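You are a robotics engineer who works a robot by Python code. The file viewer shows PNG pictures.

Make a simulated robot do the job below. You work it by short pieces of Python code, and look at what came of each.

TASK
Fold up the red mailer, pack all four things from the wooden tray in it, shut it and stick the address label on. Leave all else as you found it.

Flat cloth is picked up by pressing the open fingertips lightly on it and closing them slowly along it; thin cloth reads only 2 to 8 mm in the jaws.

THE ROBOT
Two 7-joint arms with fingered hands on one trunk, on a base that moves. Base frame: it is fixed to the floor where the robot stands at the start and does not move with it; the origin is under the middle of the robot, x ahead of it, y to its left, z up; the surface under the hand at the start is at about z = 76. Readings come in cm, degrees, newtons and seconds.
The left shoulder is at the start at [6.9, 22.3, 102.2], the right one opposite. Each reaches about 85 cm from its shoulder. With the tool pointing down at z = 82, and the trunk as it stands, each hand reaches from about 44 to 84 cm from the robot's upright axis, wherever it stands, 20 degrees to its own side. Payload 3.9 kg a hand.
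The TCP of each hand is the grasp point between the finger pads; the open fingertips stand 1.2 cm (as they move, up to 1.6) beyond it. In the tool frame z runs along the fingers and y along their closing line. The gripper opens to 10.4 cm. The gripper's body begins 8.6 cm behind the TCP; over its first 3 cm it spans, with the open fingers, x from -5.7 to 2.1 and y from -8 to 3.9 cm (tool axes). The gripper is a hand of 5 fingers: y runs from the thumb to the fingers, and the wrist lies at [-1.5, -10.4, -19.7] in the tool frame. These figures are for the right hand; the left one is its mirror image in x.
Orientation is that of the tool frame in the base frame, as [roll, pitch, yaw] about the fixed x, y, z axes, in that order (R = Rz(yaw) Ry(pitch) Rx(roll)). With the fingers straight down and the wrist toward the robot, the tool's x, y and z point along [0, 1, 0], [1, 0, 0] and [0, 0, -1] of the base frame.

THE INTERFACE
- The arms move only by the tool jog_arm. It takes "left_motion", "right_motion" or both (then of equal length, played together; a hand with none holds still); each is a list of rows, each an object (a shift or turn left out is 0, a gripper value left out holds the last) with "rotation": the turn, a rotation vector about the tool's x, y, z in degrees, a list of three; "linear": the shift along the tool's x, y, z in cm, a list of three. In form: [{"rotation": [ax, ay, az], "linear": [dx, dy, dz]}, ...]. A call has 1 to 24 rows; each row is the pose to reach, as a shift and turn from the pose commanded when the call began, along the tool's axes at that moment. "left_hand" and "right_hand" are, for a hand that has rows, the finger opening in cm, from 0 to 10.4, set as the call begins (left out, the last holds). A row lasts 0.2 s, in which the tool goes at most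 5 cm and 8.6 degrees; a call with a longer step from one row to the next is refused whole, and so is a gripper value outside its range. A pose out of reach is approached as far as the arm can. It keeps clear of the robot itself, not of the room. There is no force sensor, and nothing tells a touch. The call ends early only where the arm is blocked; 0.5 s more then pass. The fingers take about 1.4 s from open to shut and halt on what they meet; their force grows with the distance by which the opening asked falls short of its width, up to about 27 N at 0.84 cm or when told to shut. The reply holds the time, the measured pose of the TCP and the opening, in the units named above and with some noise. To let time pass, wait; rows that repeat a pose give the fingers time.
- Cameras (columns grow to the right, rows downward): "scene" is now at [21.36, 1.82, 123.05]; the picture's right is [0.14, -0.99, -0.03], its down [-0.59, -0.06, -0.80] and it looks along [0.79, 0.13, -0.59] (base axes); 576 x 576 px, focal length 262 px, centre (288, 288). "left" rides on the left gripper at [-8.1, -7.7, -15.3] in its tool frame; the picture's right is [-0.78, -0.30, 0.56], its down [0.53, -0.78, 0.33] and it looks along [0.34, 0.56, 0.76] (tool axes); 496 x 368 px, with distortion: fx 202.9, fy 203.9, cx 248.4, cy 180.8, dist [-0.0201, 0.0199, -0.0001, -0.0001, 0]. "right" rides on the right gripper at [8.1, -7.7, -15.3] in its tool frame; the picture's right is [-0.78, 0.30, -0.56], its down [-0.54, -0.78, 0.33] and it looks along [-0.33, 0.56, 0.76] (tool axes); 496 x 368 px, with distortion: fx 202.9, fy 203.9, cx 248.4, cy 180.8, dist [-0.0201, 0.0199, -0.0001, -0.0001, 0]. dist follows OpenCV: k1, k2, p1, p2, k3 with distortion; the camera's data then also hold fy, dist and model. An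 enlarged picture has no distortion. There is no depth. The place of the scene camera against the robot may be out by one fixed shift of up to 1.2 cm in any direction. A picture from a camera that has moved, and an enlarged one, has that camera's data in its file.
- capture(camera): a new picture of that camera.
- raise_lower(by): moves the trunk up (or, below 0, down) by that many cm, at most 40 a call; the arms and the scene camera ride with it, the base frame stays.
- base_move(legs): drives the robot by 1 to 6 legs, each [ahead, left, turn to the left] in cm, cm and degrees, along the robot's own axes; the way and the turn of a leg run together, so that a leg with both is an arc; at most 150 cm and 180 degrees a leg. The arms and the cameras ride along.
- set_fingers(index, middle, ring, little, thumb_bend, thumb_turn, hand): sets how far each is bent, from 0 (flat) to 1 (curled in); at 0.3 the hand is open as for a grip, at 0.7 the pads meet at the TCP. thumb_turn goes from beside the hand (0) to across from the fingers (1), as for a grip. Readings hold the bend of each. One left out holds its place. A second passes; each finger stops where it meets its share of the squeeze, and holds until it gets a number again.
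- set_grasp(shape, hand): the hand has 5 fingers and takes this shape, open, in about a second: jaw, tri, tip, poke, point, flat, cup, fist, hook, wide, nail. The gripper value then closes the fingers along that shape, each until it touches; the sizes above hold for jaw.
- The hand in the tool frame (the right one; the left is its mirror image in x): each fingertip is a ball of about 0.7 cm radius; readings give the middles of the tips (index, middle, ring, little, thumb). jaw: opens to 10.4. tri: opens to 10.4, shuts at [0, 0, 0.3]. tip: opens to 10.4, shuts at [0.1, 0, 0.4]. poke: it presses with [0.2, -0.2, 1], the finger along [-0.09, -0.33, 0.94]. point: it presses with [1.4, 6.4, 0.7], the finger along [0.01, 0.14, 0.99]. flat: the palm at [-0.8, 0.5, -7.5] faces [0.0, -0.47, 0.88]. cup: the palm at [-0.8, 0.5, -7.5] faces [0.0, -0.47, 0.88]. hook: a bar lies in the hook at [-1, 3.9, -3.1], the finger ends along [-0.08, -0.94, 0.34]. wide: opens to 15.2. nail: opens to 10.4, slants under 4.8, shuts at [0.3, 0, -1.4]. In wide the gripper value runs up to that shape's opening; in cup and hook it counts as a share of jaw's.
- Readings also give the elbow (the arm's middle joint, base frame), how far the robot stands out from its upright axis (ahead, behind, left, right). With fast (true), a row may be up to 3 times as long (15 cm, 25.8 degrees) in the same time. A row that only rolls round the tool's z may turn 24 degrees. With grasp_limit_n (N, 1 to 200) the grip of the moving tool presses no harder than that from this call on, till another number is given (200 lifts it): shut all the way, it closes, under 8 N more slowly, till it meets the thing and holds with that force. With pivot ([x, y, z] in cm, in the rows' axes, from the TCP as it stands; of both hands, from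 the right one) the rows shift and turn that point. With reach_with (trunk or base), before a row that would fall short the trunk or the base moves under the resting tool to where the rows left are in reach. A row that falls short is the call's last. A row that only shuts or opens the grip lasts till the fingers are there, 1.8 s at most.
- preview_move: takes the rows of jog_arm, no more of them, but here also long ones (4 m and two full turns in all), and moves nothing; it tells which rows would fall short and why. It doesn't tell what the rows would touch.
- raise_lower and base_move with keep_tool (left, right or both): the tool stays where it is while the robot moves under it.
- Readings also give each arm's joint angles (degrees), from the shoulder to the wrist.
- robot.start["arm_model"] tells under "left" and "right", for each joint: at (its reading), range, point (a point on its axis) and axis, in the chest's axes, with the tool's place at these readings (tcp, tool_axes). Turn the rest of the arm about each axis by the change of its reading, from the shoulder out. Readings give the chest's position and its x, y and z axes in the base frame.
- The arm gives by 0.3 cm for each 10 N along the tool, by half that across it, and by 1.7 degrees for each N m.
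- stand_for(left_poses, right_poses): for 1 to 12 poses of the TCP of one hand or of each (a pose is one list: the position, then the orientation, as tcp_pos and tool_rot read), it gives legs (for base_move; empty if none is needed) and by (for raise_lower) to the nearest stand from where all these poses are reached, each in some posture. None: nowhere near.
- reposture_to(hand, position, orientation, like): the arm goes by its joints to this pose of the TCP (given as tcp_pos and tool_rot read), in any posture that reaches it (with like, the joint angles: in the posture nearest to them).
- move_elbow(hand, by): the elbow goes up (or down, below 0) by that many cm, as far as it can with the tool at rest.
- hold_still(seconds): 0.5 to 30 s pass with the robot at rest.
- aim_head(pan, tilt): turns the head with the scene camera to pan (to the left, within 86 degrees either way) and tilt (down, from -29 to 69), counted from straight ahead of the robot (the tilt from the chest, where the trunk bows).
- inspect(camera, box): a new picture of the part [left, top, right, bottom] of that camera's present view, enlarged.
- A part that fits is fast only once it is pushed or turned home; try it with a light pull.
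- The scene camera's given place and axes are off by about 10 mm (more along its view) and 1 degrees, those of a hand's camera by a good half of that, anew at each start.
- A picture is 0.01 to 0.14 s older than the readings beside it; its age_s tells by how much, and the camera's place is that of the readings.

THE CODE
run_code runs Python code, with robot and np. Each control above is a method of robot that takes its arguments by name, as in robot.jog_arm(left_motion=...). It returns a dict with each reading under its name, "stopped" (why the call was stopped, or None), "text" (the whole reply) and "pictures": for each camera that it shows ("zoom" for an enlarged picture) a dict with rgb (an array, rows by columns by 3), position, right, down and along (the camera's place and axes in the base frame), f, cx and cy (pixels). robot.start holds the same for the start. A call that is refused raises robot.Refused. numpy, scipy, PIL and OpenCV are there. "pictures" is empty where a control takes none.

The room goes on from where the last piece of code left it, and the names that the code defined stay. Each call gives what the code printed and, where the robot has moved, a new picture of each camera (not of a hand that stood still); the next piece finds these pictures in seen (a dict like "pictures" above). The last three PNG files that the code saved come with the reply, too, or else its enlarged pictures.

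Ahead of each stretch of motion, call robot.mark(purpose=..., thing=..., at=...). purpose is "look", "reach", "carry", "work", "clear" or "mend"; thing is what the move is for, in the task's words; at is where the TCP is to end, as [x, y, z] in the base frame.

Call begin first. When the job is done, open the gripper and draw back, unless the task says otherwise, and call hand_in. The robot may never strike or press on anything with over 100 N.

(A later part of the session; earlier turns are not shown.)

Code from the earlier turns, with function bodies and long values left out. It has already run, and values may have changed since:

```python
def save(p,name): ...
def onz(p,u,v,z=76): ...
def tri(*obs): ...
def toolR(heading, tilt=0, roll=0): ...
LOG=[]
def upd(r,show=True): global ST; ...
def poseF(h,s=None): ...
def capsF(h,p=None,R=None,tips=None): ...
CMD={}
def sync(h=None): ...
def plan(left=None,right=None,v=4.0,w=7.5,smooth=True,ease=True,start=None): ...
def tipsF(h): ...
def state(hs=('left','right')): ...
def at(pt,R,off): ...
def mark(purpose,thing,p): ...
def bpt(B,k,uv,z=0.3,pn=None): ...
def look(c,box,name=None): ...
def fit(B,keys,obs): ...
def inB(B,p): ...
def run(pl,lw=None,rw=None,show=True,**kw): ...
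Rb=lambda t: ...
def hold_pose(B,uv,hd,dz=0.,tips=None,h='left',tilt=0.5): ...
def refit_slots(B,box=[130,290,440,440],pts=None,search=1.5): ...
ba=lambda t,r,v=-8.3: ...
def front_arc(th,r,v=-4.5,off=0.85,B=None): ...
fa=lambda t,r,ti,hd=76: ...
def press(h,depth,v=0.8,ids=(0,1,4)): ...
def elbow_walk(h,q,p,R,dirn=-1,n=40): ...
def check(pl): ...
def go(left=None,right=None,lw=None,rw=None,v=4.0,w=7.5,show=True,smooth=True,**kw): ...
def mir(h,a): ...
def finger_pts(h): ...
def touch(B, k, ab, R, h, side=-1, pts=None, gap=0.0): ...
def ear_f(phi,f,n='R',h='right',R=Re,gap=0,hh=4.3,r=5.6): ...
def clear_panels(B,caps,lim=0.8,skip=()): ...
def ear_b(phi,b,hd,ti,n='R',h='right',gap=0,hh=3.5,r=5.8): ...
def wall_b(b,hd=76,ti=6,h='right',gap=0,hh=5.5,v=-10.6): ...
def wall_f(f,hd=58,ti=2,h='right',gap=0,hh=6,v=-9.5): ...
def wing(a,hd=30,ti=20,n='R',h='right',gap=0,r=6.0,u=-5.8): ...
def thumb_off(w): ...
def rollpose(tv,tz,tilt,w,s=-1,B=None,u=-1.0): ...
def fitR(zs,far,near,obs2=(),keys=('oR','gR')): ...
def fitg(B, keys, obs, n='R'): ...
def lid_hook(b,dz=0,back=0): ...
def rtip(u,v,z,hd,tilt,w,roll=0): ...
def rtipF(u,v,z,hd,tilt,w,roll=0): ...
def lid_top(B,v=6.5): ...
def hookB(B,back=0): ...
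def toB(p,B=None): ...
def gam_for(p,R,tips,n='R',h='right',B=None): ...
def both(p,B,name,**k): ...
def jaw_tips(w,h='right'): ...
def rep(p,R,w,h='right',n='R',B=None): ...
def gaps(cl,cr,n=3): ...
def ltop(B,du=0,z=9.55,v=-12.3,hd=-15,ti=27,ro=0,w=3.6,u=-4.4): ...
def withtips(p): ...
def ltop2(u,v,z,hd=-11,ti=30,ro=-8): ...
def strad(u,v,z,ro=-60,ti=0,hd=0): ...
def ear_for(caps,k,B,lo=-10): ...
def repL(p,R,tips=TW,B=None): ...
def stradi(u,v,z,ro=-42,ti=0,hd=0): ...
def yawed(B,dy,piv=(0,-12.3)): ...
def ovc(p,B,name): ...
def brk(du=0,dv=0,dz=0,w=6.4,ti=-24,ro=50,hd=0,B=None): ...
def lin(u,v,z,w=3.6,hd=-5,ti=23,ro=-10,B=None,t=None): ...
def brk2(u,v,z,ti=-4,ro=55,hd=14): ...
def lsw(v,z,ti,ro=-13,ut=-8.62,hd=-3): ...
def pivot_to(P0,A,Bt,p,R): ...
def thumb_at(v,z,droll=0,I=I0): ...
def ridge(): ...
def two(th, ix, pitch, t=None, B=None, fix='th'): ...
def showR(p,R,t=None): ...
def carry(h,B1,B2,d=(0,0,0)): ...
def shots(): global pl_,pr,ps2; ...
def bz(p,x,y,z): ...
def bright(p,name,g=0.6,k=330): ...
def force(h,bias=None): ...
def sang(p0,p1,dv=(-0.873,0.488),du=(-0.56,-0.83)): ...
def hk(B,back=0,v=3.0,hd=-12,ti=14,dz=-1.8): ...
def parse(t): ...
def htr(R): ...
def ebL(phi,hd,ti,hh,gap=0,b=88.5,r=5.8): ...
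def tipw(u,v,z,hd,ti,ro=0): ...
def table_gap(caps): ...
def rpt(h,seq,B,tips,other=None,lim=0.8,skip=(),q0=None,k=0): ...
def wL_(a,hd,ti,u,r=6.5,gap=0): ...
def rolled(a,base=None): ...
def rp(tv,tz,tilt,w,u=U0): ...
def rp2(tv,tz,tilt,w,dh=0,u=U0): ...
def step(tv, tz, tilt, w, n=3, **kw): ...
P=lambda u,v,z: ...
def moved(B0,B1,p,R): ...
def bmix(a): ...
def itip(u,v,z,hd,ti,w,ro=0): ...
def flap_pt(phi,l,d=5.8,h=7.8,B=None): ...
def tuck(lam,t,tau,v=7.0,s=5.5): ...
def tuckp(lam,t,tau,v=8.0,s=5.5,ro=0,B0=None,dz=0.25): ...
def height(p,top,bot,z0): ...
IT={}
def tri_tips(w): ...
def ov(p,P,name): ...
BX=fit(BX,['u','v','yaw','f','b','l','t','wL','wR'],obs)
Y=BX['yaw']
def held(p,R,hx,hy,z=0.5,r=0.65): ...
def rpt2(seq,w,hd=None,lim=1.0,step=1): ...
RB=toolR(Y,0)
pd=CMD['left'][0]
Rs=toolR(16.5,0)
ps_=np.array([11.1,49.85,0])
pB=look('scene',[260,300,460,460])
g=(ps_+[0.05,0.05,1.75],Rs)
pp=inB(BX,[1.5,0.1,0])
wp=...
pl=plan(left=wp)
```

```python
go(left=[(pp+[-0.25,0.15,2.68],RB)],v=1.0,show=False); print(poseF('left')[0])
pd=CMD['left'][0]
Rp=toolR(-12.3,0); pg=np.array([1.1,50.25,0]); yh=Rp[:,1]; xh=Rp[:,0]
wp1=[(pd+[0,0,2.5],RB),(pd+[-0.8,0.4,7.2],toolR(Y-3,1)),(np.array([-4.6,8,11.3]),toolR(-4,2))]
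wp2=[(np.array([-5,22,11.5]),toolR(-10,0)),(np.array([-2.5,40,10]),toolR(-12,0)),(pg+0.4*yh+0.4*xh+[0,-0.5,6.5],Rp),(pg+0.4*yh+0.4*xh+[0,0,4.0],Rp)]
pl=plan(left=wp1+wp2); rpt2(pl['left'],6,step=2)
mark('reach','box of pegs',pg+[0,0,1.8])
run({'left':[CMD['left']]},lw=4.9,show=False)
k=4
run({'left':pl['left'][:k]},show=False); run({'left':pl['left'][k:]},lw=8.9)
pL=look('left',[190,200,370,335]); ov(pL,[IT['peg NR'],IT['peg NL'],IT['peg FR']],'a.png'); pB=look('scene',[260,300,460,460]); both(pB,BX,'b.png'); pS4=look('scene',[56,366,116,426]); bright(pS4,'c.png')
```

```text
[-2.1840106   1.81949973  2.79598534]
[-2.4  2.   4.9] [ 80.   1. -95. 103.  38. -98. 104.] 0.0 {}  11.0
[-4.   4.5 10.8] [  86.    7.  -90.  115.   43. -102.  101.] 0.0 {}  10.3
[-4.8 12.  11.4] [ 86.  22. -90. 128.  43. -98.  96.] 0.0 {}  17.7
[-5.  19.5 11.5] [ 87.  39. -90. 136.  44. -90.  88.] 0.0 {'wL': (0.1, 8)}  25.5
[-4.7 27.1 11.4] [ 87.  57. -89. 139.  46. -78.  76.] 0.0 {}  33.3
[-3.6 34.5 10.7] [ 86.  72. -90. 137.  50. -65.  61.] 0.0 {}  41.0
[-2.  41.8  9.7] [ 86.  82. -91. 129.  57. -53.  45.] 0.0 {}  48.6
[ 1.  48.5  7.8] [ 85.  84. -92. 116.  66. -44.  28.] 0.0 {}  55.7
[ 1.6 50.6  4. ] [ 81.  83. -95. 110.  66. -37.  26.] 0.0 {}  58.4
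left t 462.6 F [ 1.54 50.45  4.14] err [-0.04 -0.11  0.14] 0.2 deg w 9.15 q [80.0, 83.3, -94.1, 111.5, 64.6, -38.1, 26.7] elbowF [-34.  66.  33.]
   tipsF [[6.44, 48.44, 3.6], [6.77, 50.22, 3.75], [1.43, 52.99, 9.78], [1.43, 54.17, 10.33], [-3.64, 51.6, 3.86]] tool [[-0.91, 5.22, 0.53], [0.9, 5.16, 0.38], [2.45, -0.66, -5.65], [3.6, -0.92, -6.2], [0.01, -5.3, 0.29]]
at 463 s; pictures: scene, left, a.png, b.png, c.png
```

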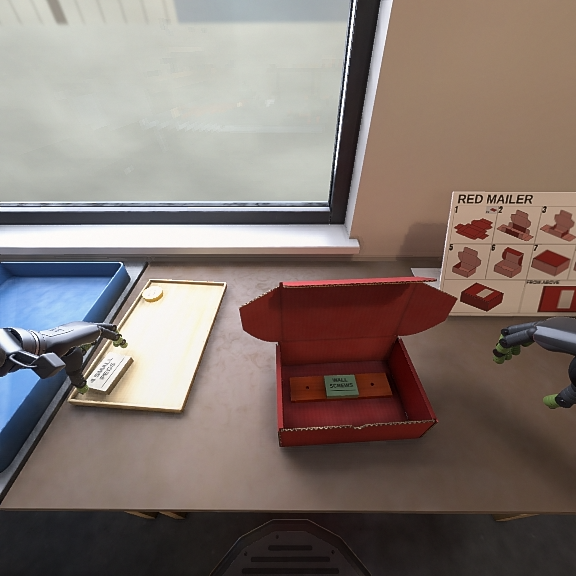

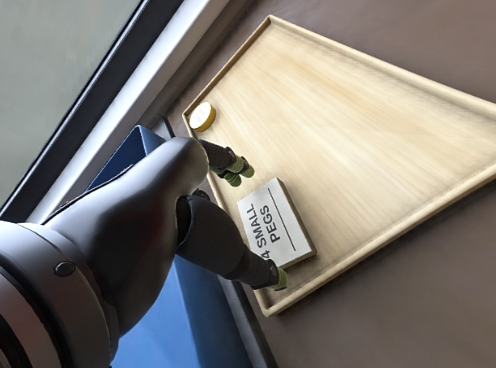

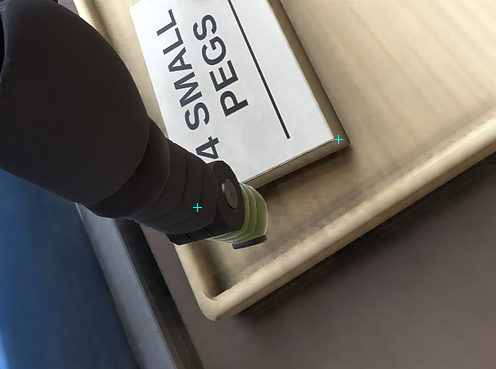

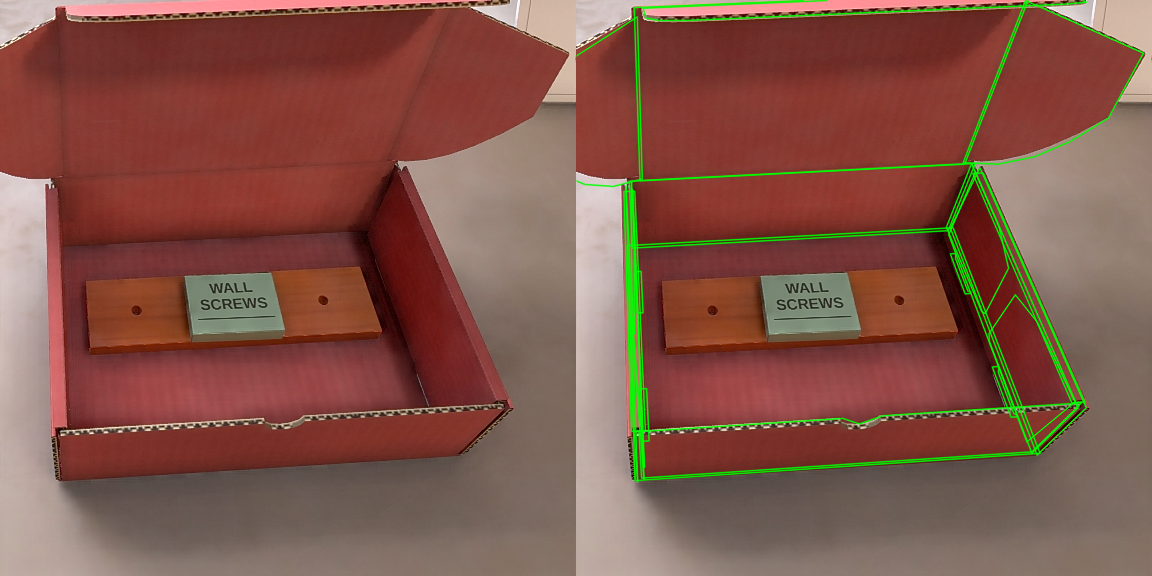

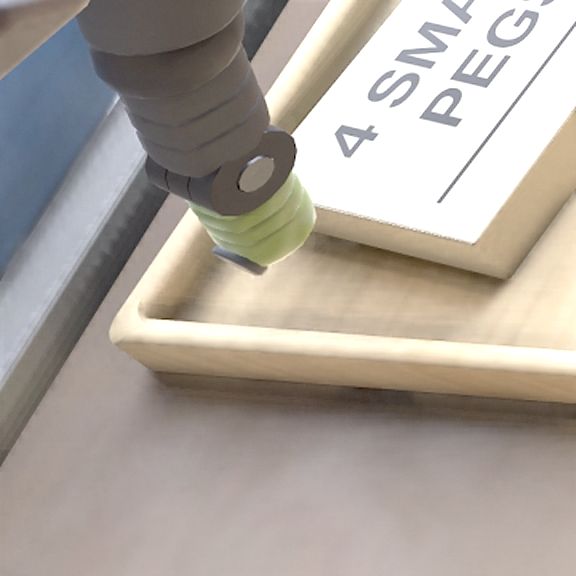

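```python
C,e=tri((pL,212,308),(pS4,125,330)); print('rim corner',C.round(2),e)
P,e=tri((pL,333,140),(pS4,476,242)); print('peg NR',P.round(2),e); P2,e=tri((pL,349,146),(pS4,510,277)); print(P2.round(2),e)
print([onz(pL,*q,C[2]).round(2) for q in [(300,247),(350,218),(400,189)]],[onz(pS4,*q,C[2]).round(2) for q in [(300,330),(300,350),(450,340)]])
print([onz(pL,*q,P[2]).round(2) for q in [(250,182),(290,162)]], onz(pS4,318,208,P[2]).round(2))
```

```text
rim corner [-4.65 55.5   0.93] [0.04, 0.04]
peg NR [-3.16 48.65  1.71] [0.04, 0.04]
[-3.22 48.68  0.15] [0.07, 0.07]
[array([-4.84, 51.76,  0.93]), array([-5.04, 49.89,  0.93]), array([-5.23, 48.12,  0.93])] [array([-4.62, 51.87,  0.93]), array([-5.02, 51.65,  0.93]), array([-4.81, 48.69,  0.93])]
[array([-2.6 , 51.75,  1.71]), array([-2.9 , 50.23,  1.71])] [-2.41 52.31  1.71]
at 463 s; pictures: none, as the robot has not moved
```

```python
g=(pg+0.4*yh+0.4*xh+[0.05,0.1,1.68],Rp)
go(left=[g],v=1.2,show=False); print(tipsF('left')[[0,1,4]].round(2))
run({'left':[g]},lw=6.0,grasp_limit_n=12); zg=poseF('left')[0][2]
RC=toolR(Y-90,0); pp=inB(BX,[-3.75,-3.7,0])
wp=[(g[0]+[0,0,3],Rp),(np.array([-1.5,44,9.5]),toolR(-25,0)),(np.array([-6,28,11.8]),toolR(-52,0)),(np.array([-7.5,12,12]),toolR(-76,0)),(pp+[0,1.2,10.8],toolR(Y-88,0)),(pp+[0,0,7],RC),(pp+[0,0,3.2],RC)]
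pl=plan(left=wp); rpt2(pl['left'],7.4,(2.2,3.4),step=2); print(clear_panels(BX,capsF('left',pp+[0,0,1.5],RC,tri_tips(8.6)),2,skip=('base',)))
mark('carry','box of pegs',pp+[0,0,1.5])
go(left=wp)
pL=look('left',[130,80,400,340]); both(pL,BX,'a.png')
```

```text
[[ 6.58 48.67  1.08]
 [ 6.92 50.45  1.23]
 [-3.49 51.82  1.35]]
left t 464.7 F [ 1.68 50.69  1.66] err [ 0.06  0.03 -0.02] 0.1 deg w 7.71 q [77.1, 81.9, -95.2, 109.4, 61.5, -34.7, 28.6] elbowF [-34.  66.  33.]
   tipsF [[5.66, 48.9, 1.26], [6.12, 50.61, 1.23], [1.53, 53.3, 7.78], [1.71, 54.38, 8.38], [-2.66, 51.64, 1.4]] tool [[-0.9, 4.27, 0.39], [0.87, 4.35, 0.42], [2.51, -0.72, -6.13], [3.6, -0.77, -6.73], [0.01, -4.45, 0.26]]
[ 1.6 50.7  3.9] [ 79.  83. -94. 110.  65. -38.  26.] 0.0 {} {} 58.4
[-0.5 46.2  8.7] [ 84.  85. -91. 119.  72. -44.  18.] 0.0 {} {} 54.7
[-3.1 39.5 10.5] [ 86.  82. -89. 127.  74. -48.  16.] 0.0 {} {} 49.9
[-5.1 32.5 11.5] [ 87.  74. -89. 132.  74. -50.  16.] 0.0 {} {} 45.2
[-6.4 25.2 11.9] [ 88.  62. -89. 132.  74. -52.  17.] 0.0 {} {} 39.5
[-7.2 17.8 12. ] [ 88.  49. -89. 129.  74. -54.  16.] 0.0 {} {} 32.0
[-7.5 10.4 12. ] [ 89.  34. -89. 121.  77. -54.  12.] 0.0 {} {} 24.7
[-7.2  3.  11.6] [ 89.  20. -90. 112.  76. -54.  12.] 0.0 {} {} 17.4
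[-7.1 -2.2  7.8] [ 85.  11. -92. 101.  76. -51.   6.] 0.0 {} {} 12.8
[-7.1 -2.3  3.2] [ 81.  10. -95.  99.  72. -47.   4.] 0.0 {} {} 14.3
{'f': (1.5, 4), 'iR': (1.6, 8)}
left t 469.6 F [-7.   -2.34  3.02] err [ 0.12 -0.06 -0.18] 0.4 deg w 7.72 q [80.7, 10.7, -95.5, 99.1, 71.8, -47.1, 4.5] elbowF [-8. 38. 26.]
   tipsF [[-7.6, -6.76, 2.52], [-5.85, -6.63, 2.61], [-4.5, -1.63, 9.48], [-3.34, -1.46, 9.95], [-7.28, 2.1, 2.74]] tool [[-0.88, 4.37, 0.52], [0.87, 4.35, 0.42], [2.51, -0.53, -6.48], [3.67, -0.62, -6.96], [0.01, -4.45, 0.26]]
at 470 s; pictures: scene, left, a.png
```

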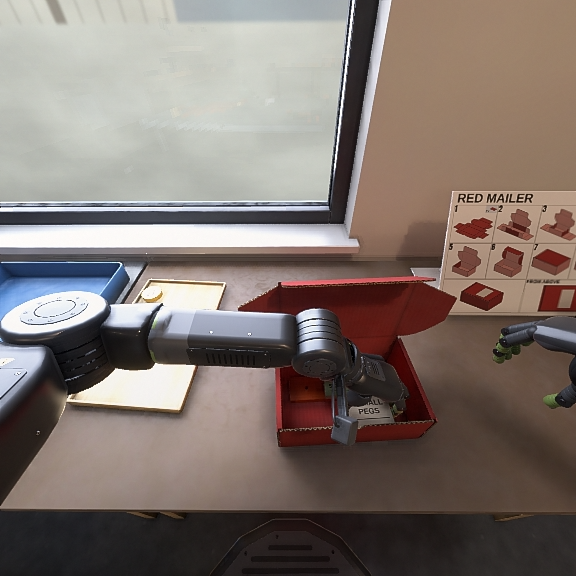

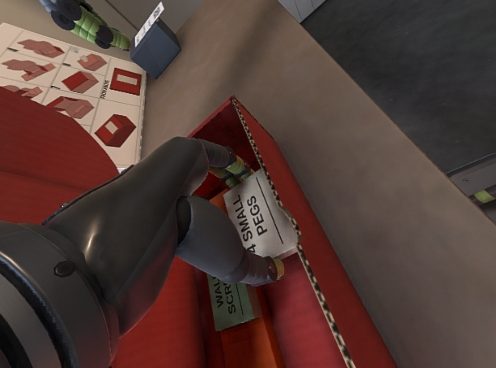

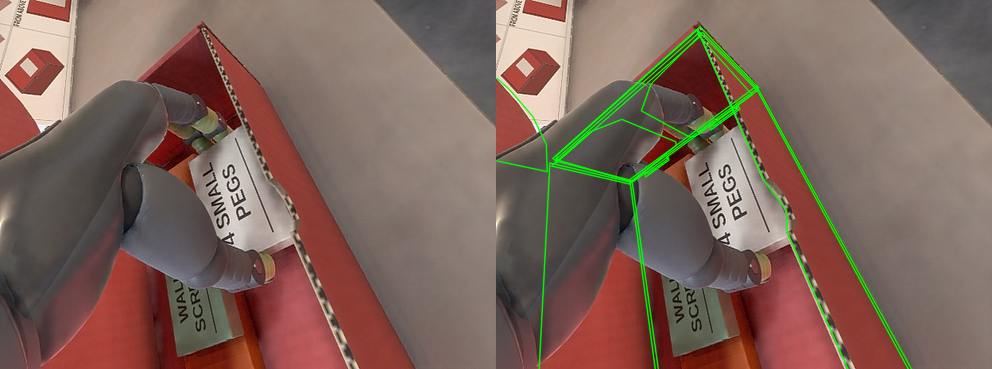

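```python
go(left=[(pp+[0.1,0.05,1.5],RC)],v=1.1,show=False); print(poseF('left')[0])
pd=CMD['left'][0]
Rt=toolR(-4,0); pt_=np.array([24.7,49.85,0])
wp1=[(pd+[0,0,3],RC),(pd+[0,0.8,9.3],toolR(Y-88,0)),(np.array([-7.3,10,12]),toolR(-74,0))]
wp2=[(np.array([-6,27,12]),toolR(-48,0)),(np.array([4,41,11]),toolR(-24,0)),(pt_+[-3,-1,8],toolR(-7,0)),(pt_+[0,0,3.7],Rt)]
pl=plan(left=wp1+wp2); rpt2(pl['left'],8.5,step=2)
mark('reach','tin of wax',pt_+[0,0,1.7])
run({'left':[CMD['left']]},lw=8.6,show=False)
k=4
run({'left':pl['left'][:k]},show=False); run({'left':pl['left'][k:]},lw=6.0)
pL=look('left',[180,130,360,265]); ov(pL,[IT['tin']],'a.png'); pB=look('scene',[260,300,460,460]); both(pB,BX,'b.png')
```

```text
[-6.93187221 -2.39326779  1.49598534]
[-7.  -2.2  3.7] [ 82.  11. -96. 100.  73. -47.   5.] 0.0 {}  14.0
[-7.  -1.3 10.9] [ 89.  13. -91. 105.  78. -52.  10.] 0.0 {}  13.3
[-7.2  6.  11.9] [ 90.  26. -91. 117.  74. -53.  17.] 0.0 {}  20.3
[-7.2 13.4 12. ] [ 90.  40. -91. 127.  72. -54.  21.] 0.0 {}  27.6
[-6.8 20.8 12. ] [ 90.  55. -91. 133.  69. -54.  25.] 0.0 {}  35.1
[-5.8 28.1 12. ] [ 89.  68. -91. 134.  69. -53.  25.] 0.0 {}  41.2
[-2.4 34.6 11.7] [ 89.  75. -91. 128.  72. -51.  22.] 0.0 {}  45.7
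[ 2.7 39.9 11.2] [ 89.  75. -90. 118.  73. -50.  22.] 0.0 {}  49.8
[ 8.9 43.9 10.5] [ 89.  69. -90. 103.  75. -49.  20.] 0.0 {}  53.7
[15.7 46.7  9.6] [ 89.  61. -90.  86.  78. -48.  16.] 0.0 {}  57.8
[22.3 49.1  7.6] [ 87.  49. -90.  65.  81. -46.  12.] 0.01 {}  60.6
[24.7 49.8  3.7] [ 83.  43. -89.  52.  83. -42.   8.] 0.0 {}  61.5
left t 477.8 F [24.97 49.96  3.63] err [ 0.27  0.11 -0.07] 0.3 deg w 5.97 q [82.8, 43.2, -88.1, 53.0, 81.7, -42.3, 8.0] elbowF [-15.  55.  29.]
   tipsF [[28.58, 48.77, 3.21], [28.7, 50.61, 3.24], [24.54, 52.5, 9.12], [24.48, 53.73, 9.78], [21.27, 50.26, 3.36]] tool [[-0.92, 3.69, 0.41], [0.92, 3.67, 0.38], [2.49, -0.63, -5.5], [3.71, -0.78, -6.16], [0.02, -3.71, 0.27]]
at 478 s; pictures: scene, left, a.png, b.png
```

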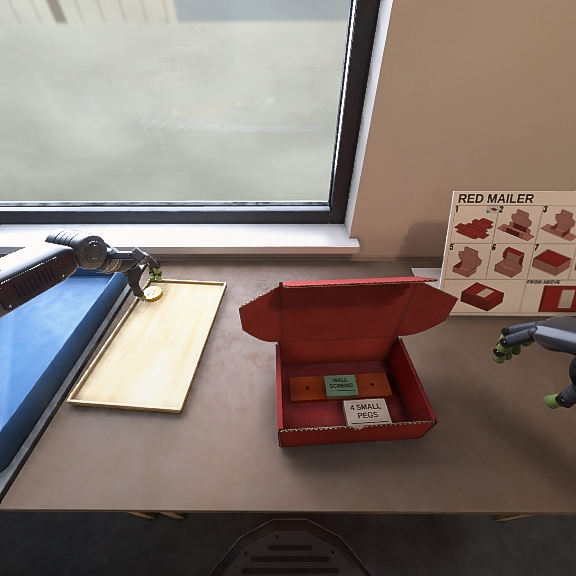

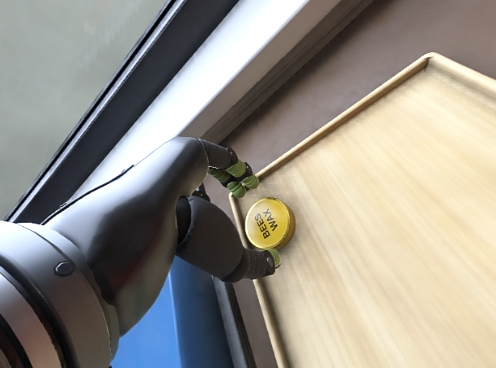

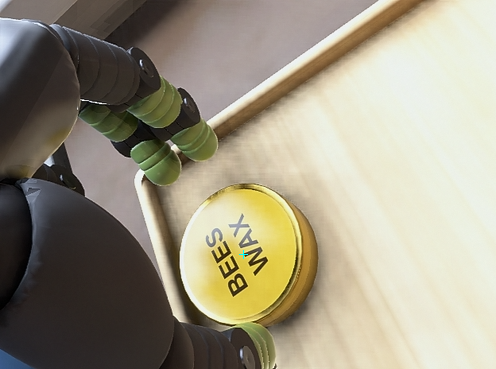

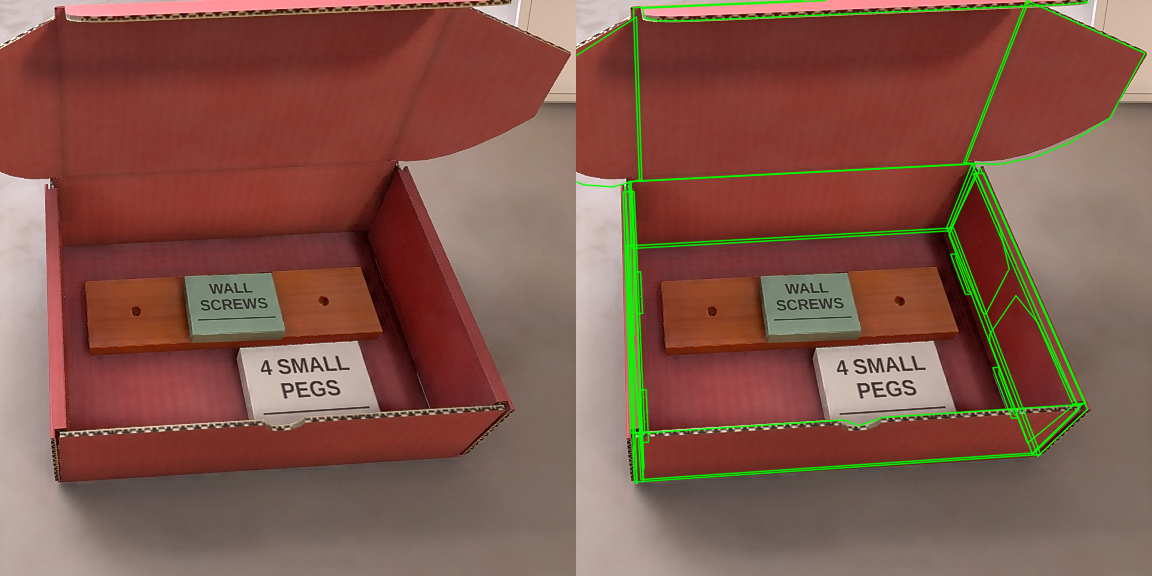

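```python
g=(np.array([24.4,49.75,1.72]),Rt)
go(left=[g],v=1.2,show=False); print(tipsF('left')[[0,1,4]].round(2))
run({'left':[g]},lw=3.0,grasp_limit_n=12); zg=poseF('left')[0][2]
pp=inB(BX,[-4.0,4.95,0])
wp=[(g[0]+[-0.2,-0.1,3],Rt),(np.array([16,46,9]),toolR(-14,0)),(np.array([2,38,11.3]),toolR(-38,0)),(np.array([-6.3,23,12]),toolR(-64,0)),(pp+[0,1.5,10.8],toolR(Y-87,0)),(pp+[0,0,7],RC),(pp+[0,0,3.2],RC)]
pl=plan(left=wp); rpt2(pl['left'],4.6,(1.8,1.8),step=3); print(clear_panels(BX,capsF('left',pp+[0,0,1.5],RC,tri_tips(5.6)),2,skip=('base',)))
mark('carry','tin of wax',pp+[0,0,1.5])
go(left=wp)
pL=look('left',[130,80,400,340]); both(pL,BX,'a.png')
```

```text
[[28.22 48.58  1.2 ]
 [28.34 50.41  1.23]
 [20.91 50.07  1.35]]
left t 480.0 F [24.59 49.79  1.63] err [ 0.19  0.04 -0.09] 0.3 deg w 4.26 q [80.8, 43.0, -88.0, 53.0, 80.9, -40.3, 8.6] elbowF [-15.  55.  29.]
   tipsF [[27.34, 48.69, 1.24], [27.54, 50.54, 1.26], [24.06, 52.32, 7.68], [24.04, 53.47, 8.33], [21.59, 50.01, 1.34]] tool [[-0.89, 2.83, 0.38], [0.97, 2.89, 0.36], [2.47, -0.73, -6.06], [3.62, -0.83, -6.71], [0.0, -3.01, 0.29]]
[24.3 49.7  4. ] [ 83.  44. -88.  55.  81. -43.  10.] 0.0 {} {} 61.1
[15.8 45.9  9. ] [ 87.  60. -89.  86.  77. -48.  16.] 0.0 {} {} 57.2
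[ 5.9 41.  10.8] [ 88.  71. -89. 109.  80. -49.  10.] 0.0 {} {} 52.0
[-1.9 33.2 11.7] [ 88.  72. -89. 124.  81. -50.   6.] 0.0 {} {} 46.7
[-6.3 22.9 12. ] [ 89.  58. -89. 130.  79. -52.   9.] 0.0 {} {} 37.6
[-7.7 11.8 11.5] [ 89.  37. -90. 123.  77. -53.  11.] 0.0 {} {} 26.8
[-7.9  6.3  4.9] [ 82.  26. -95. 113.  74. -48.   1.] 0.0 {} {} 22.4
{'f': (1.3, 4), 'efL': (1.4, 16), 'oL': (1.7, 16), 'sL': (1.3, 16), 'iL': (0.9, 16)}
left t 484.5 F [-7.95  6.32  3.24] err [-0.03 -0.02  0.04] 0.3 deg w 4.19 q [80.8, 25.9, -96.0, 111.9, 72.0, -46.5, 1.5] elbowF [-10.  47.  27.]
   tipsF [[-8.55, 3.43, 2.83], [-6.79, 3.5, 2.87], [-5.52, 6.98, 9.84], [-4.33, 7.04, 10.32], [-8.15, 9.32, 2.95]] tool [[-0.79, 2.84, 0.4], [0.97, 2.89, 0.36], [2.49, -0.51, -6.59], [3.68, -0.49, -7.07], [0.0, -3.01, 0.29]]
at 485 s; pictures: scene, left, a.png
```

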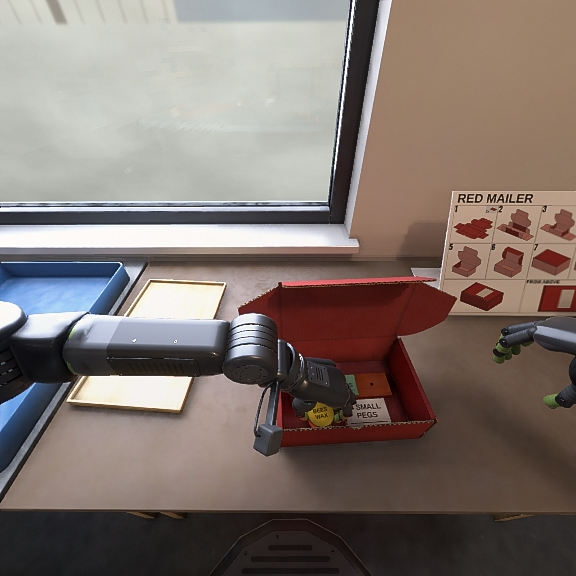

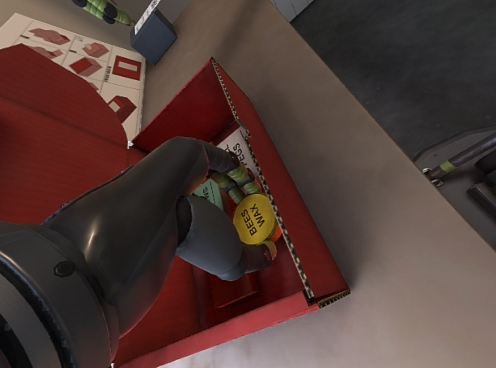

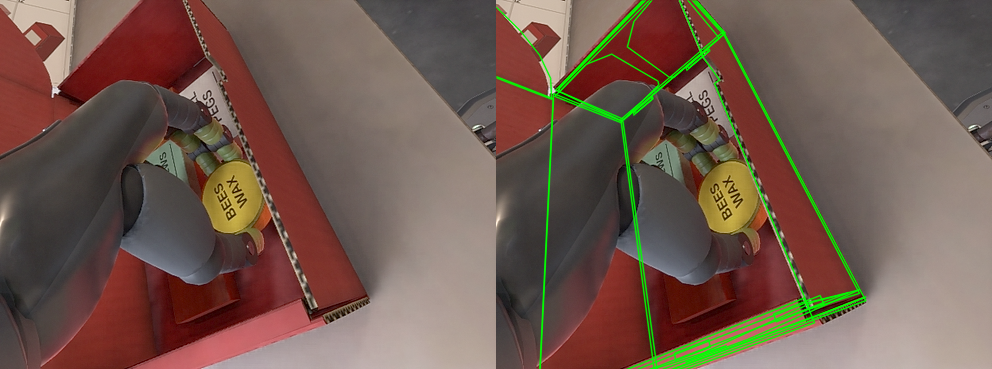

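```python
go(left=[(pp+[0.03,0.05,1.35],RC)],v=1.1,show=False); print(poseF('left')[0])
pd=CMD['left'][0]
wp=[(pd+[0,0,3],RC),(pd+[-0.2,0.6,9.5],toolR(Y-86,1)),(np.array([-8,20,14]),toolR(-55,15)),(np.array([-3,33,15]),toolR(-18,35))]
pl=plan(left=wp); rpt2(pl['left'],5.4,step=2)
mark('clear','tin of wax',wp[-1][0])
run({'left':[CMD['left']]},lw=5.4,show=False)
run(pl)
pB=look('scene',[260,300,460,460]); both(pB,BX,'b.png'); pF=look('scene',[230,260,470,460]); save(pF,'a.png')
```

```text
[-7.77185391  6.35815671  1.55598534]
[-7.9  6.4  3.4] [ 81.  26. -96. 112.  73. -47.   1.] 0.0 {'iL': (0.9, 16)}  22.8
[-8.1  6.9 10.4] [ 87.  28. -91. 118.  77. -51.   8.] 0.0 {}  22.1
[-8.1 10.8 12.7] [ 86.  40. -88. 129.  66. -50.  23.] 0.0 {}  26.0
[-8.  17.6 13.7] [ 82.  57. -86. 138.  57. -46.  30.] 0.0 {}  32.9
[-7.8 22.7 14.3] [ 68.  69. -74. 142.  51. -41.  33.] 1.1 {}  37.9
[-6.5 27.  14.7] [ 31.  75. -39. 142.  44. -36.  34.] 2.26 {}  42.2
[-4.5 30.9 15. ] [  5.  77. -18. 142.  20. -32.  53.] 2.37 {}  43.3
[-3. 33. 15.] [ -5.  72. -10. 142.   7. -35.  61.] 2.06 {}  43.5
EXTRA ['left hand out of reach, approached as far as the arm can: row 9 (row 9: joint 4 at its end (1 is at the shoulder); short by 0.9 cm and 3.0 degrees)']
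left t 489.8 F [-7.47 21.77 14.37] err [ -4.47 -11.23  -0.63] 37.1 deg w 5.42 q [77.7, 67.4, -82.8, 143.5, 48.1, -42.4, 37.9] elbowF [-26.  64.  31.]
   tipsF [[-6.13, 18.56, 14.9], [-4.77, 19.67, 14.97], [-7.02, 25.15, 19.45], [-6.35, 25.96, 20.12], [-9.55, 24.29, 13.08]] tool [[-0.99, 3.35, 0.48], [0.77, 3.36, 0.42], [2.53, -0.72, -5.53], [3.56, -0.72, -6.22], [-0.04, -3.5, 0.26]]
at 490 s; pictures: scene, left, b.png, a.png
```

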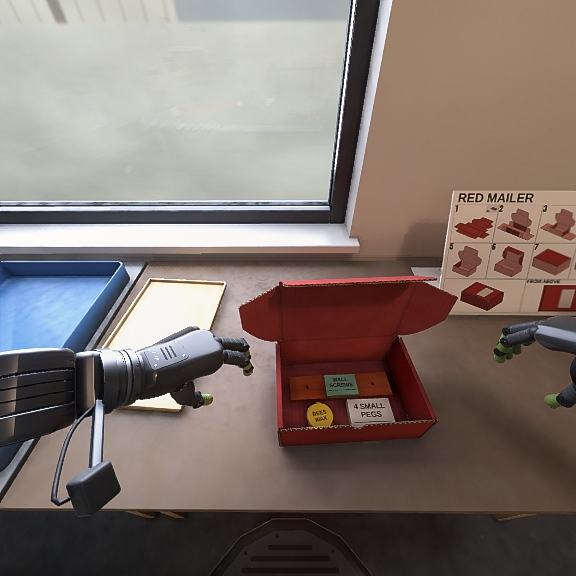

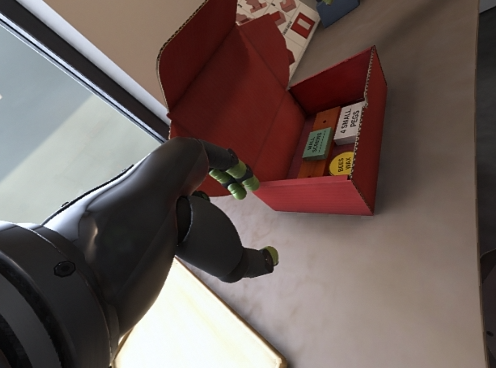

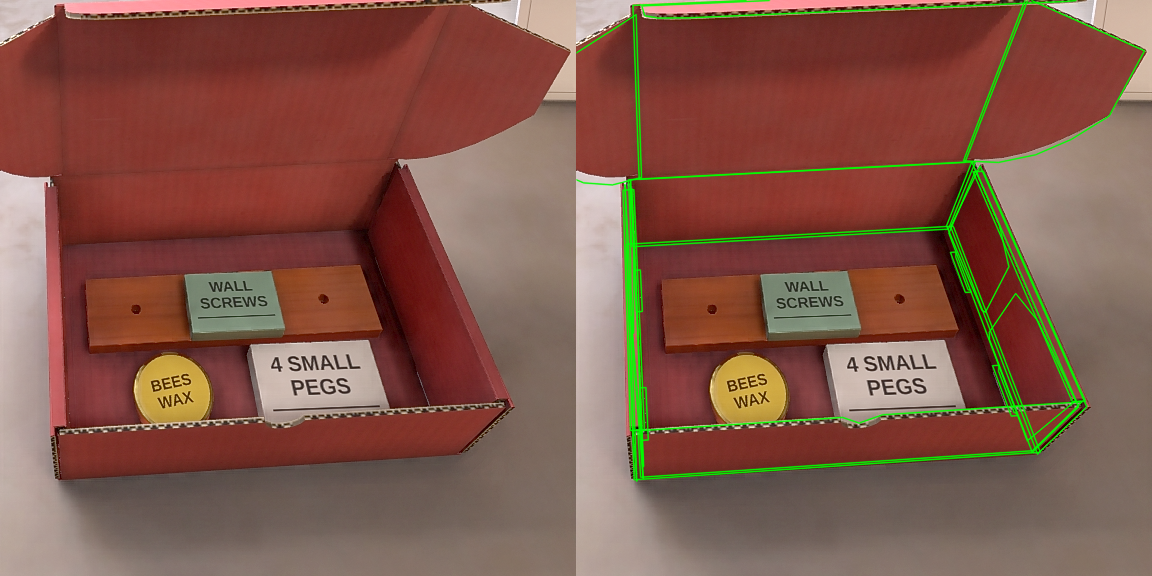

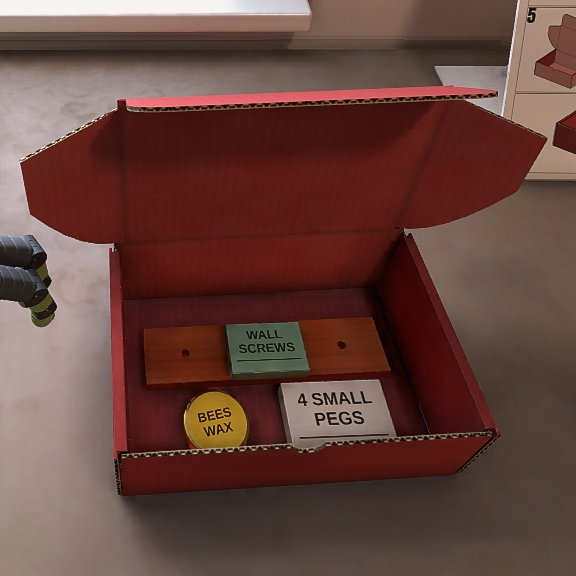

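```python
sync()
mark('reach','side flaps of the lid',[-6,22,16])
r=robot.base_move(legs=[[-11,-9.5,0]],keep_tool='both'); upd(r,False); LOG.append(r['text']); print(r['stopped'],r['robot x, y, heading'])
for h in ('left','right'):
    r=robot.set_grasp(shape='point',hand=h); upd(r,False); LOG.append(r['text'])
sync(); state(); print(ST['left_bend'],ST['right_bend'])
pB=look('scene',[180,170,410,400]); both(pB,BX,'a.png')
```

```text
None [12.17, 53.29, -6.4]
left t 496.4 F [-7.36 21.64 14.3 ] err [0. 0. 0.] 0.0 deg w 9.61 q [83.9, 71.8, -85.8, 117.8, 90.9, -31.7, -9.5] elbowF [-39.  55.  33.]
   tipsF [[-4.72, 16.24, 16.12], [-8.03, 24.1, 19.47], [-7.23, 25.39, 19.85], [-6.31, 26.17, 20.47], [-7.42, 18.79, 17.79]] tool [[-1.32, 6.14, -0.02], [1.06, -0.7, -5.63], [2.5, -1.07, -6.13], [3.71, -0.92, -6.72], [-1.81, 3.12, -2.71]]
right t 496.4 F [ -6.96 -23.8   15.17] err [0. 0. 0.] 0.0 deg w 9.62 q [53.9, 62.1, -38.9, 119.2, 64.2, -76.2, 24.5] elbowF [-37. -48.  25.]
   tipsF [[-1.51, -20.15, 15.18], [-7.33, -24.84, 20.71], [-6.95, -26.39, 21.0], [-6.55, -27.58, 21.34], [-4.59, -20.83, 17.83]] tool [[1.38, 6.41, -0.03], [-0.85, -0.74, -5.54], [-2.43, -0.96, -5.82], [-3.69, -1.03, -6.16], [1.87, 3.29, -2.68]]
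[0.29, 1.0, 1.0, 1.0, 0.99, 0.87] [0.28, 0.98, 0.97, 0.96, 0.98, 0.58]
at 496 s; pictures: scene, right, left, a.png
```

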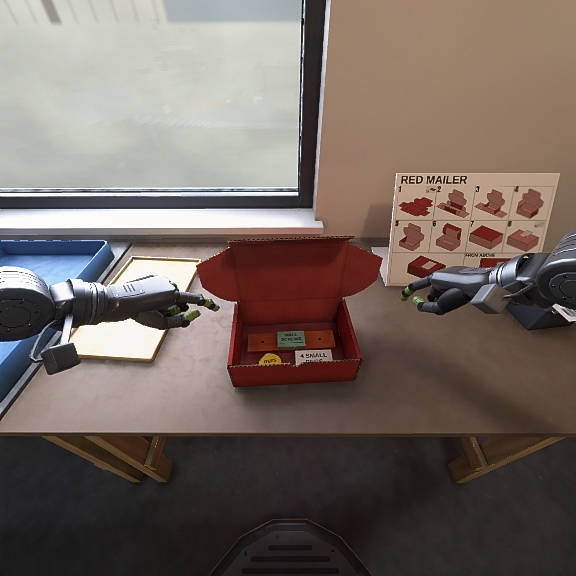

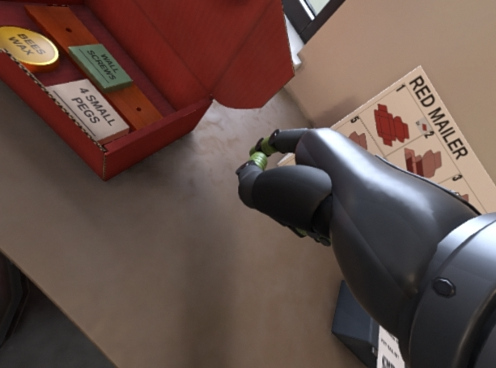

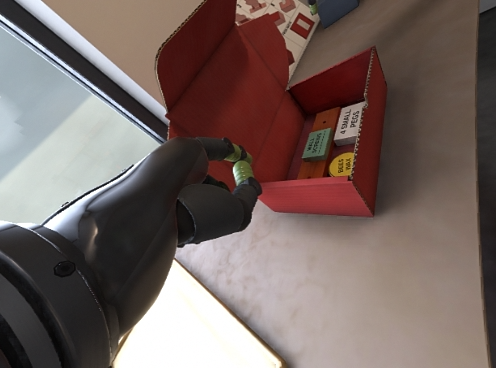

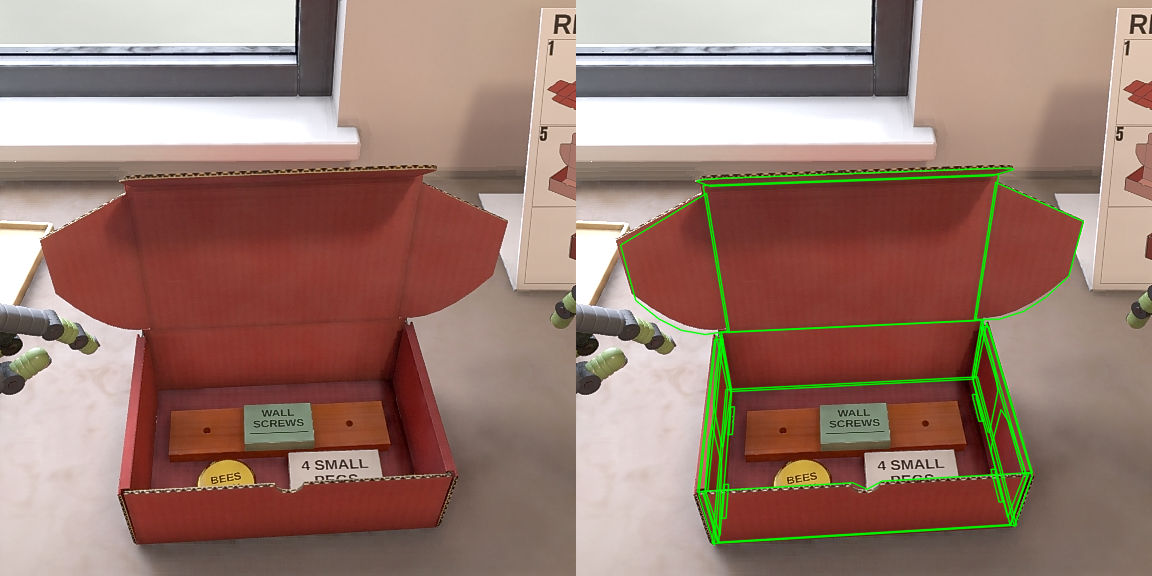

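```python
obs=[(pB,'oL',(-8,12.65,0.15),(135,543)),(pB,'oL',(-8,20.65,0.15),(120,492)),(pB,'f',(-16.05,12.25,0.15),(125,492)),(pB,'f',(-16.05,-12.25,0.15),(451,476)),(pB,'oR',(-8,-12.65,0.15),(439,526)),(pB,'b',(15.95,12.25),(142,330)),(pB,'b',(15.95,-12.25),(410,318)),(pB,'base',(7.8,-11.75),(392,380)),(pB,'base',(7.8,11.75),(157,390)),
(pB,'wL',(28.1,18.6),(41,241)),(pB,'wL',(22.6,18.6),(56,294)),(pB,'wR',(28.1,-18.6),(507,220)),(pB,'wR',(22.6,-18.6),(494,274)),(pB,'t',(38.9,0),(280,173))]
pL=look('left',[120,0,400,230]); pR=look('right',[120,0,360,200])
BX=fit(BX,['u','v','yaw','f','b','l','t','wL','wR'],obs); Y=BX['yaw']
both(pL,BX,'a.png'); both(pR,BX,'b.png')
TP={h:np.array(ST[h+'_fingertips']) for h in ('left','right')}
def ptip(h,u,v,z,toe=20,ti=35,B=None):
    B=B or BX; s=1 if h=='left' else -1
    return at(inB(B,[u,s*v,z]),toolR(B['yaw']-s*toe,ti),TP[h][0])
def fold_tip(phi,lam,uh0,h=10.0,comp=0.0):
    a=np.radians(phi); L=np.radians(lam)
    if phi<=70: d=7.2*np.sin(a)-1.59; v=11.4+7.2*np.cos(a)+0.27
    else: d=5.8*np.sin(a)-0.85*np.cos(a); v=11.4+5.8*np.cos(a)+0.85*np.sin(a)
    return (uh0-(h*np.sin(L)+d*np.cos(L)),v-comp,8.15+h*np.cos(L)-d*np.sin(L))
uh=toB(bpt(BX,'b',(15.95,0),0.15))[0]; lam0=BX['b']-90+BX['l']; print(uh,lam0)
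WP={}
for h,n in (('left','L'),('right','R')):
    t=np.array(fold_tip(BX['w'+n],lam0,uh)); print(h,t.round(2),toB(bpt(BX,'w'+n,(25.95,(1 if n=='L' else -1)*18.6),0.15)).round(2))
    WP[h]=[ptip(h,t[0]-5,t[1]+3.2,t[2]-0.5,toe=28,ti=28) ,ptip(h,t[0]-0.8,t[1]+2.3,t[2]),ptip(h,t[0],t[1]+0.9,t[2])]
pl=plan(left=WP['left'],right=WP['right'],v=3)
for h in WP: rpt(h,pl[h][::2]+[pl[h][-1]],BX,TP[h])
```

```text
fit {'u': -3.59, 'v': 1.72, 'yaw': 3.31, 'f': 89.83, 'b': 85.05, 'l': 2.81, 't': 52.88, 'wL': 16.77, 'wR': 13.52} res [0.03 0.11 0.07 0.07 0.06 0.1  0.29 0.16 0.13 0.03 0.08 0.07 0.12 0.12]
8.640290926383388 -2.140000000000003
left [ 8.53 18.56 18.16] [ 6.94 18.29 18.19]
right [ 8.92 18.67 18.15] [  7.33 -18.4   18.18]
[-7.3 23.  14.4] [ 0.1 16.  16.4] [ 83.  74. -86. 118.  89. -30.  -8.] 0.0 {} tab (15.6, 6) 
[-6.9 26.  14.7] [ 1.5 19.7 17.1] [ 81.  80. -87. 122.  70. -23.  13.] 0.0 {} tab (16.3, 6) 
[-6.  27.1 14.8] [ 3.2 21.6 17.6] [ 74.  81. -82. 126.  36. -25.  49.] 0.0 {} tab (16.8, 6) 
[-2.6 26.3 14.6] [ 6.7 21.3 18. ] [ 65.  75. -76. 124.  10. -32.  72.] 0.01 {} tab (17.3, 6) 
[-0.6 24.3 14.6] [ 8.5 19.5 18.2] [ 64.  69. -75. 123.   6. -37.  75.] 0.0 {} tab (17.4, 6) 
[-0.6 24.3 14.6] [ 8.5 19.5 18.2] [ 64.  69. -75. 123.   6. -37.  75.] 0.0 {} tab (17.4, 6) 
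[ -6.9 -23.9  15.1] [  0.8 -21.9  15.5] [ 51.  64. -38. 120.  64. -71.  23.] 0.0 {} tab (14.7, 6) 
[ -5.5 -24.   14.9] [  1.7 -21.8  16.5] [ 42.  69. -34. 121.  63. -52.  19.] 0.0 {} tab (15.7, 6) 
[ -3.2 -24.   14.7] [  3.4 -21.8  17.4] [ 36.  71. -33. 117.  65. -34.  11.] 0.0 {} tab (16.7, 6) 
[  0.5 -22.9  14.5] [  7.1 -21.5  18. ] [ 33.  63. -31. 114.  47. -30.  21.] 0.01 {} tab (17.2, 6) 
[  2.2 -20.6  14.4] [  8.9 -19.6  18.1] [ 33.  55. -30. 114.  38. -35.  25.] 0.0 {} tab (17.4, 6) 
[  2.2 -20.6  14.4] [  8.9 -19.6  18.1] [ 33.  55. -30. 114.  38. -35.  25.] 0.0 {} tab (17.4, 6)
at 496 s; pictures: a.png, b.png
```

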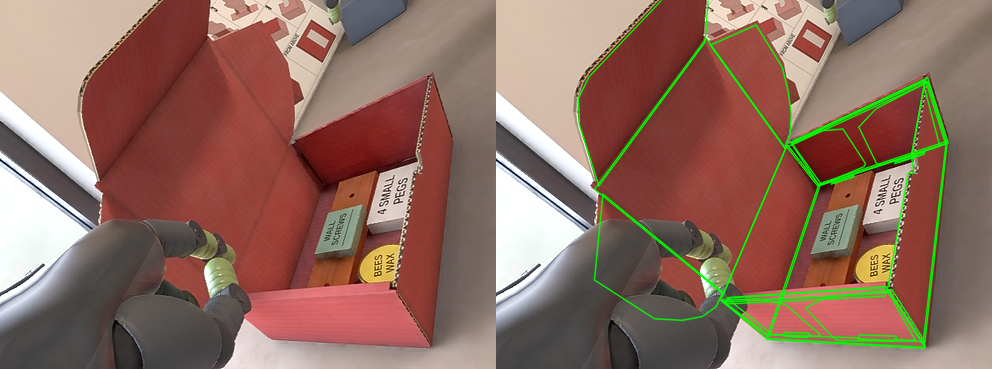

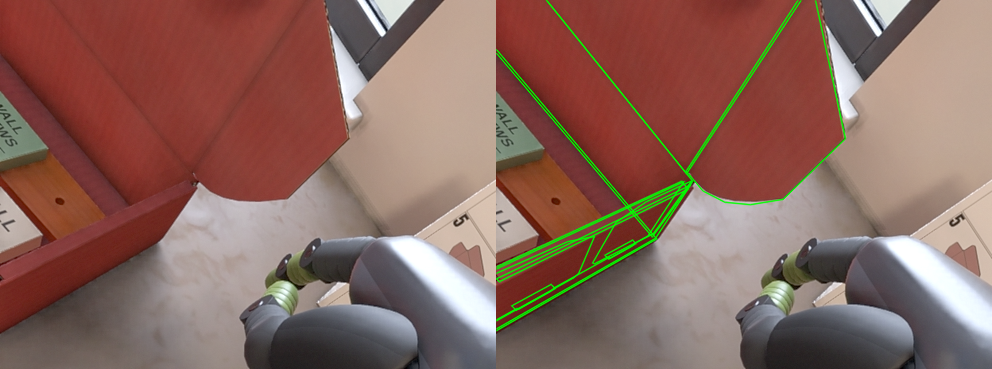

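```python
mark('reach','side flaps of the lid',WP['left'][-1][0])
run(pl)
for h in ('left','right'): print(h,toB(tipsF(h)[0]).round(2))
pL=look('left',[170,100,330,220]); pR=look('right',[170,100,330,220]); both(pL,BX,'a.png'); both(pR,BX,'b.png')
pB=look('scene',[170,170,410,400]); both(pB,BX,'c.png')
```

```text
left t 499.7 F [-0.58 24.26 14.45] err [ 0.05 -0.09 -0.18] 0.2 deg w 9.61 q [64.1, 68.9, -74.2, 123.4, 5.6, -38.2, 75.5] elbowF [-39.  55.  28.]
   tipsF [[3.85, 21.57, 18.0], [-3.92, 26.39, 18.65], [-4.07, 27.94, 18.84], [-3.93, 29.16, 19.4], [-0.14, 22.26, 18.46]] tool [[-1.32, 6.14, -0.02], [1.06, -0.7, -5.63], [2.5, -1.07, -6.13], [3.71, -0.92, -6.72], [-1.81, 3.12, -2.71]]
right t 499.7 F [  2.25 -20.78  14.42] err [ 0.06 -0.14 -0.03] 0.1 deg w 9.62 q [32.4, 55.4, -28.9, 114.1, 39.0, -35.0, 24.0] elbowF [-40. -46.  18.]
   tipsF [[6.45, -17.43, 18.01], [-0.95, -23.15, 18.77], [-0.84, -24.84, 19.0], [-0.53, -26.06, 19.38], [2.5, -18.74, 18.34]] tool [[1.41, 6.31, 0.03], [-0.92, -0.68, -5.79], [-2.51, -1.01, -6.3], [-3.76, -0.96, -6.72], [1.77, 3.1, -2.62]]
left [ 8.57 19.39 18.  ]
right [  8.92 -19.7   18.01]
at 500 s; pictures: scene, right, left, a.png, b.png, c.png
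```

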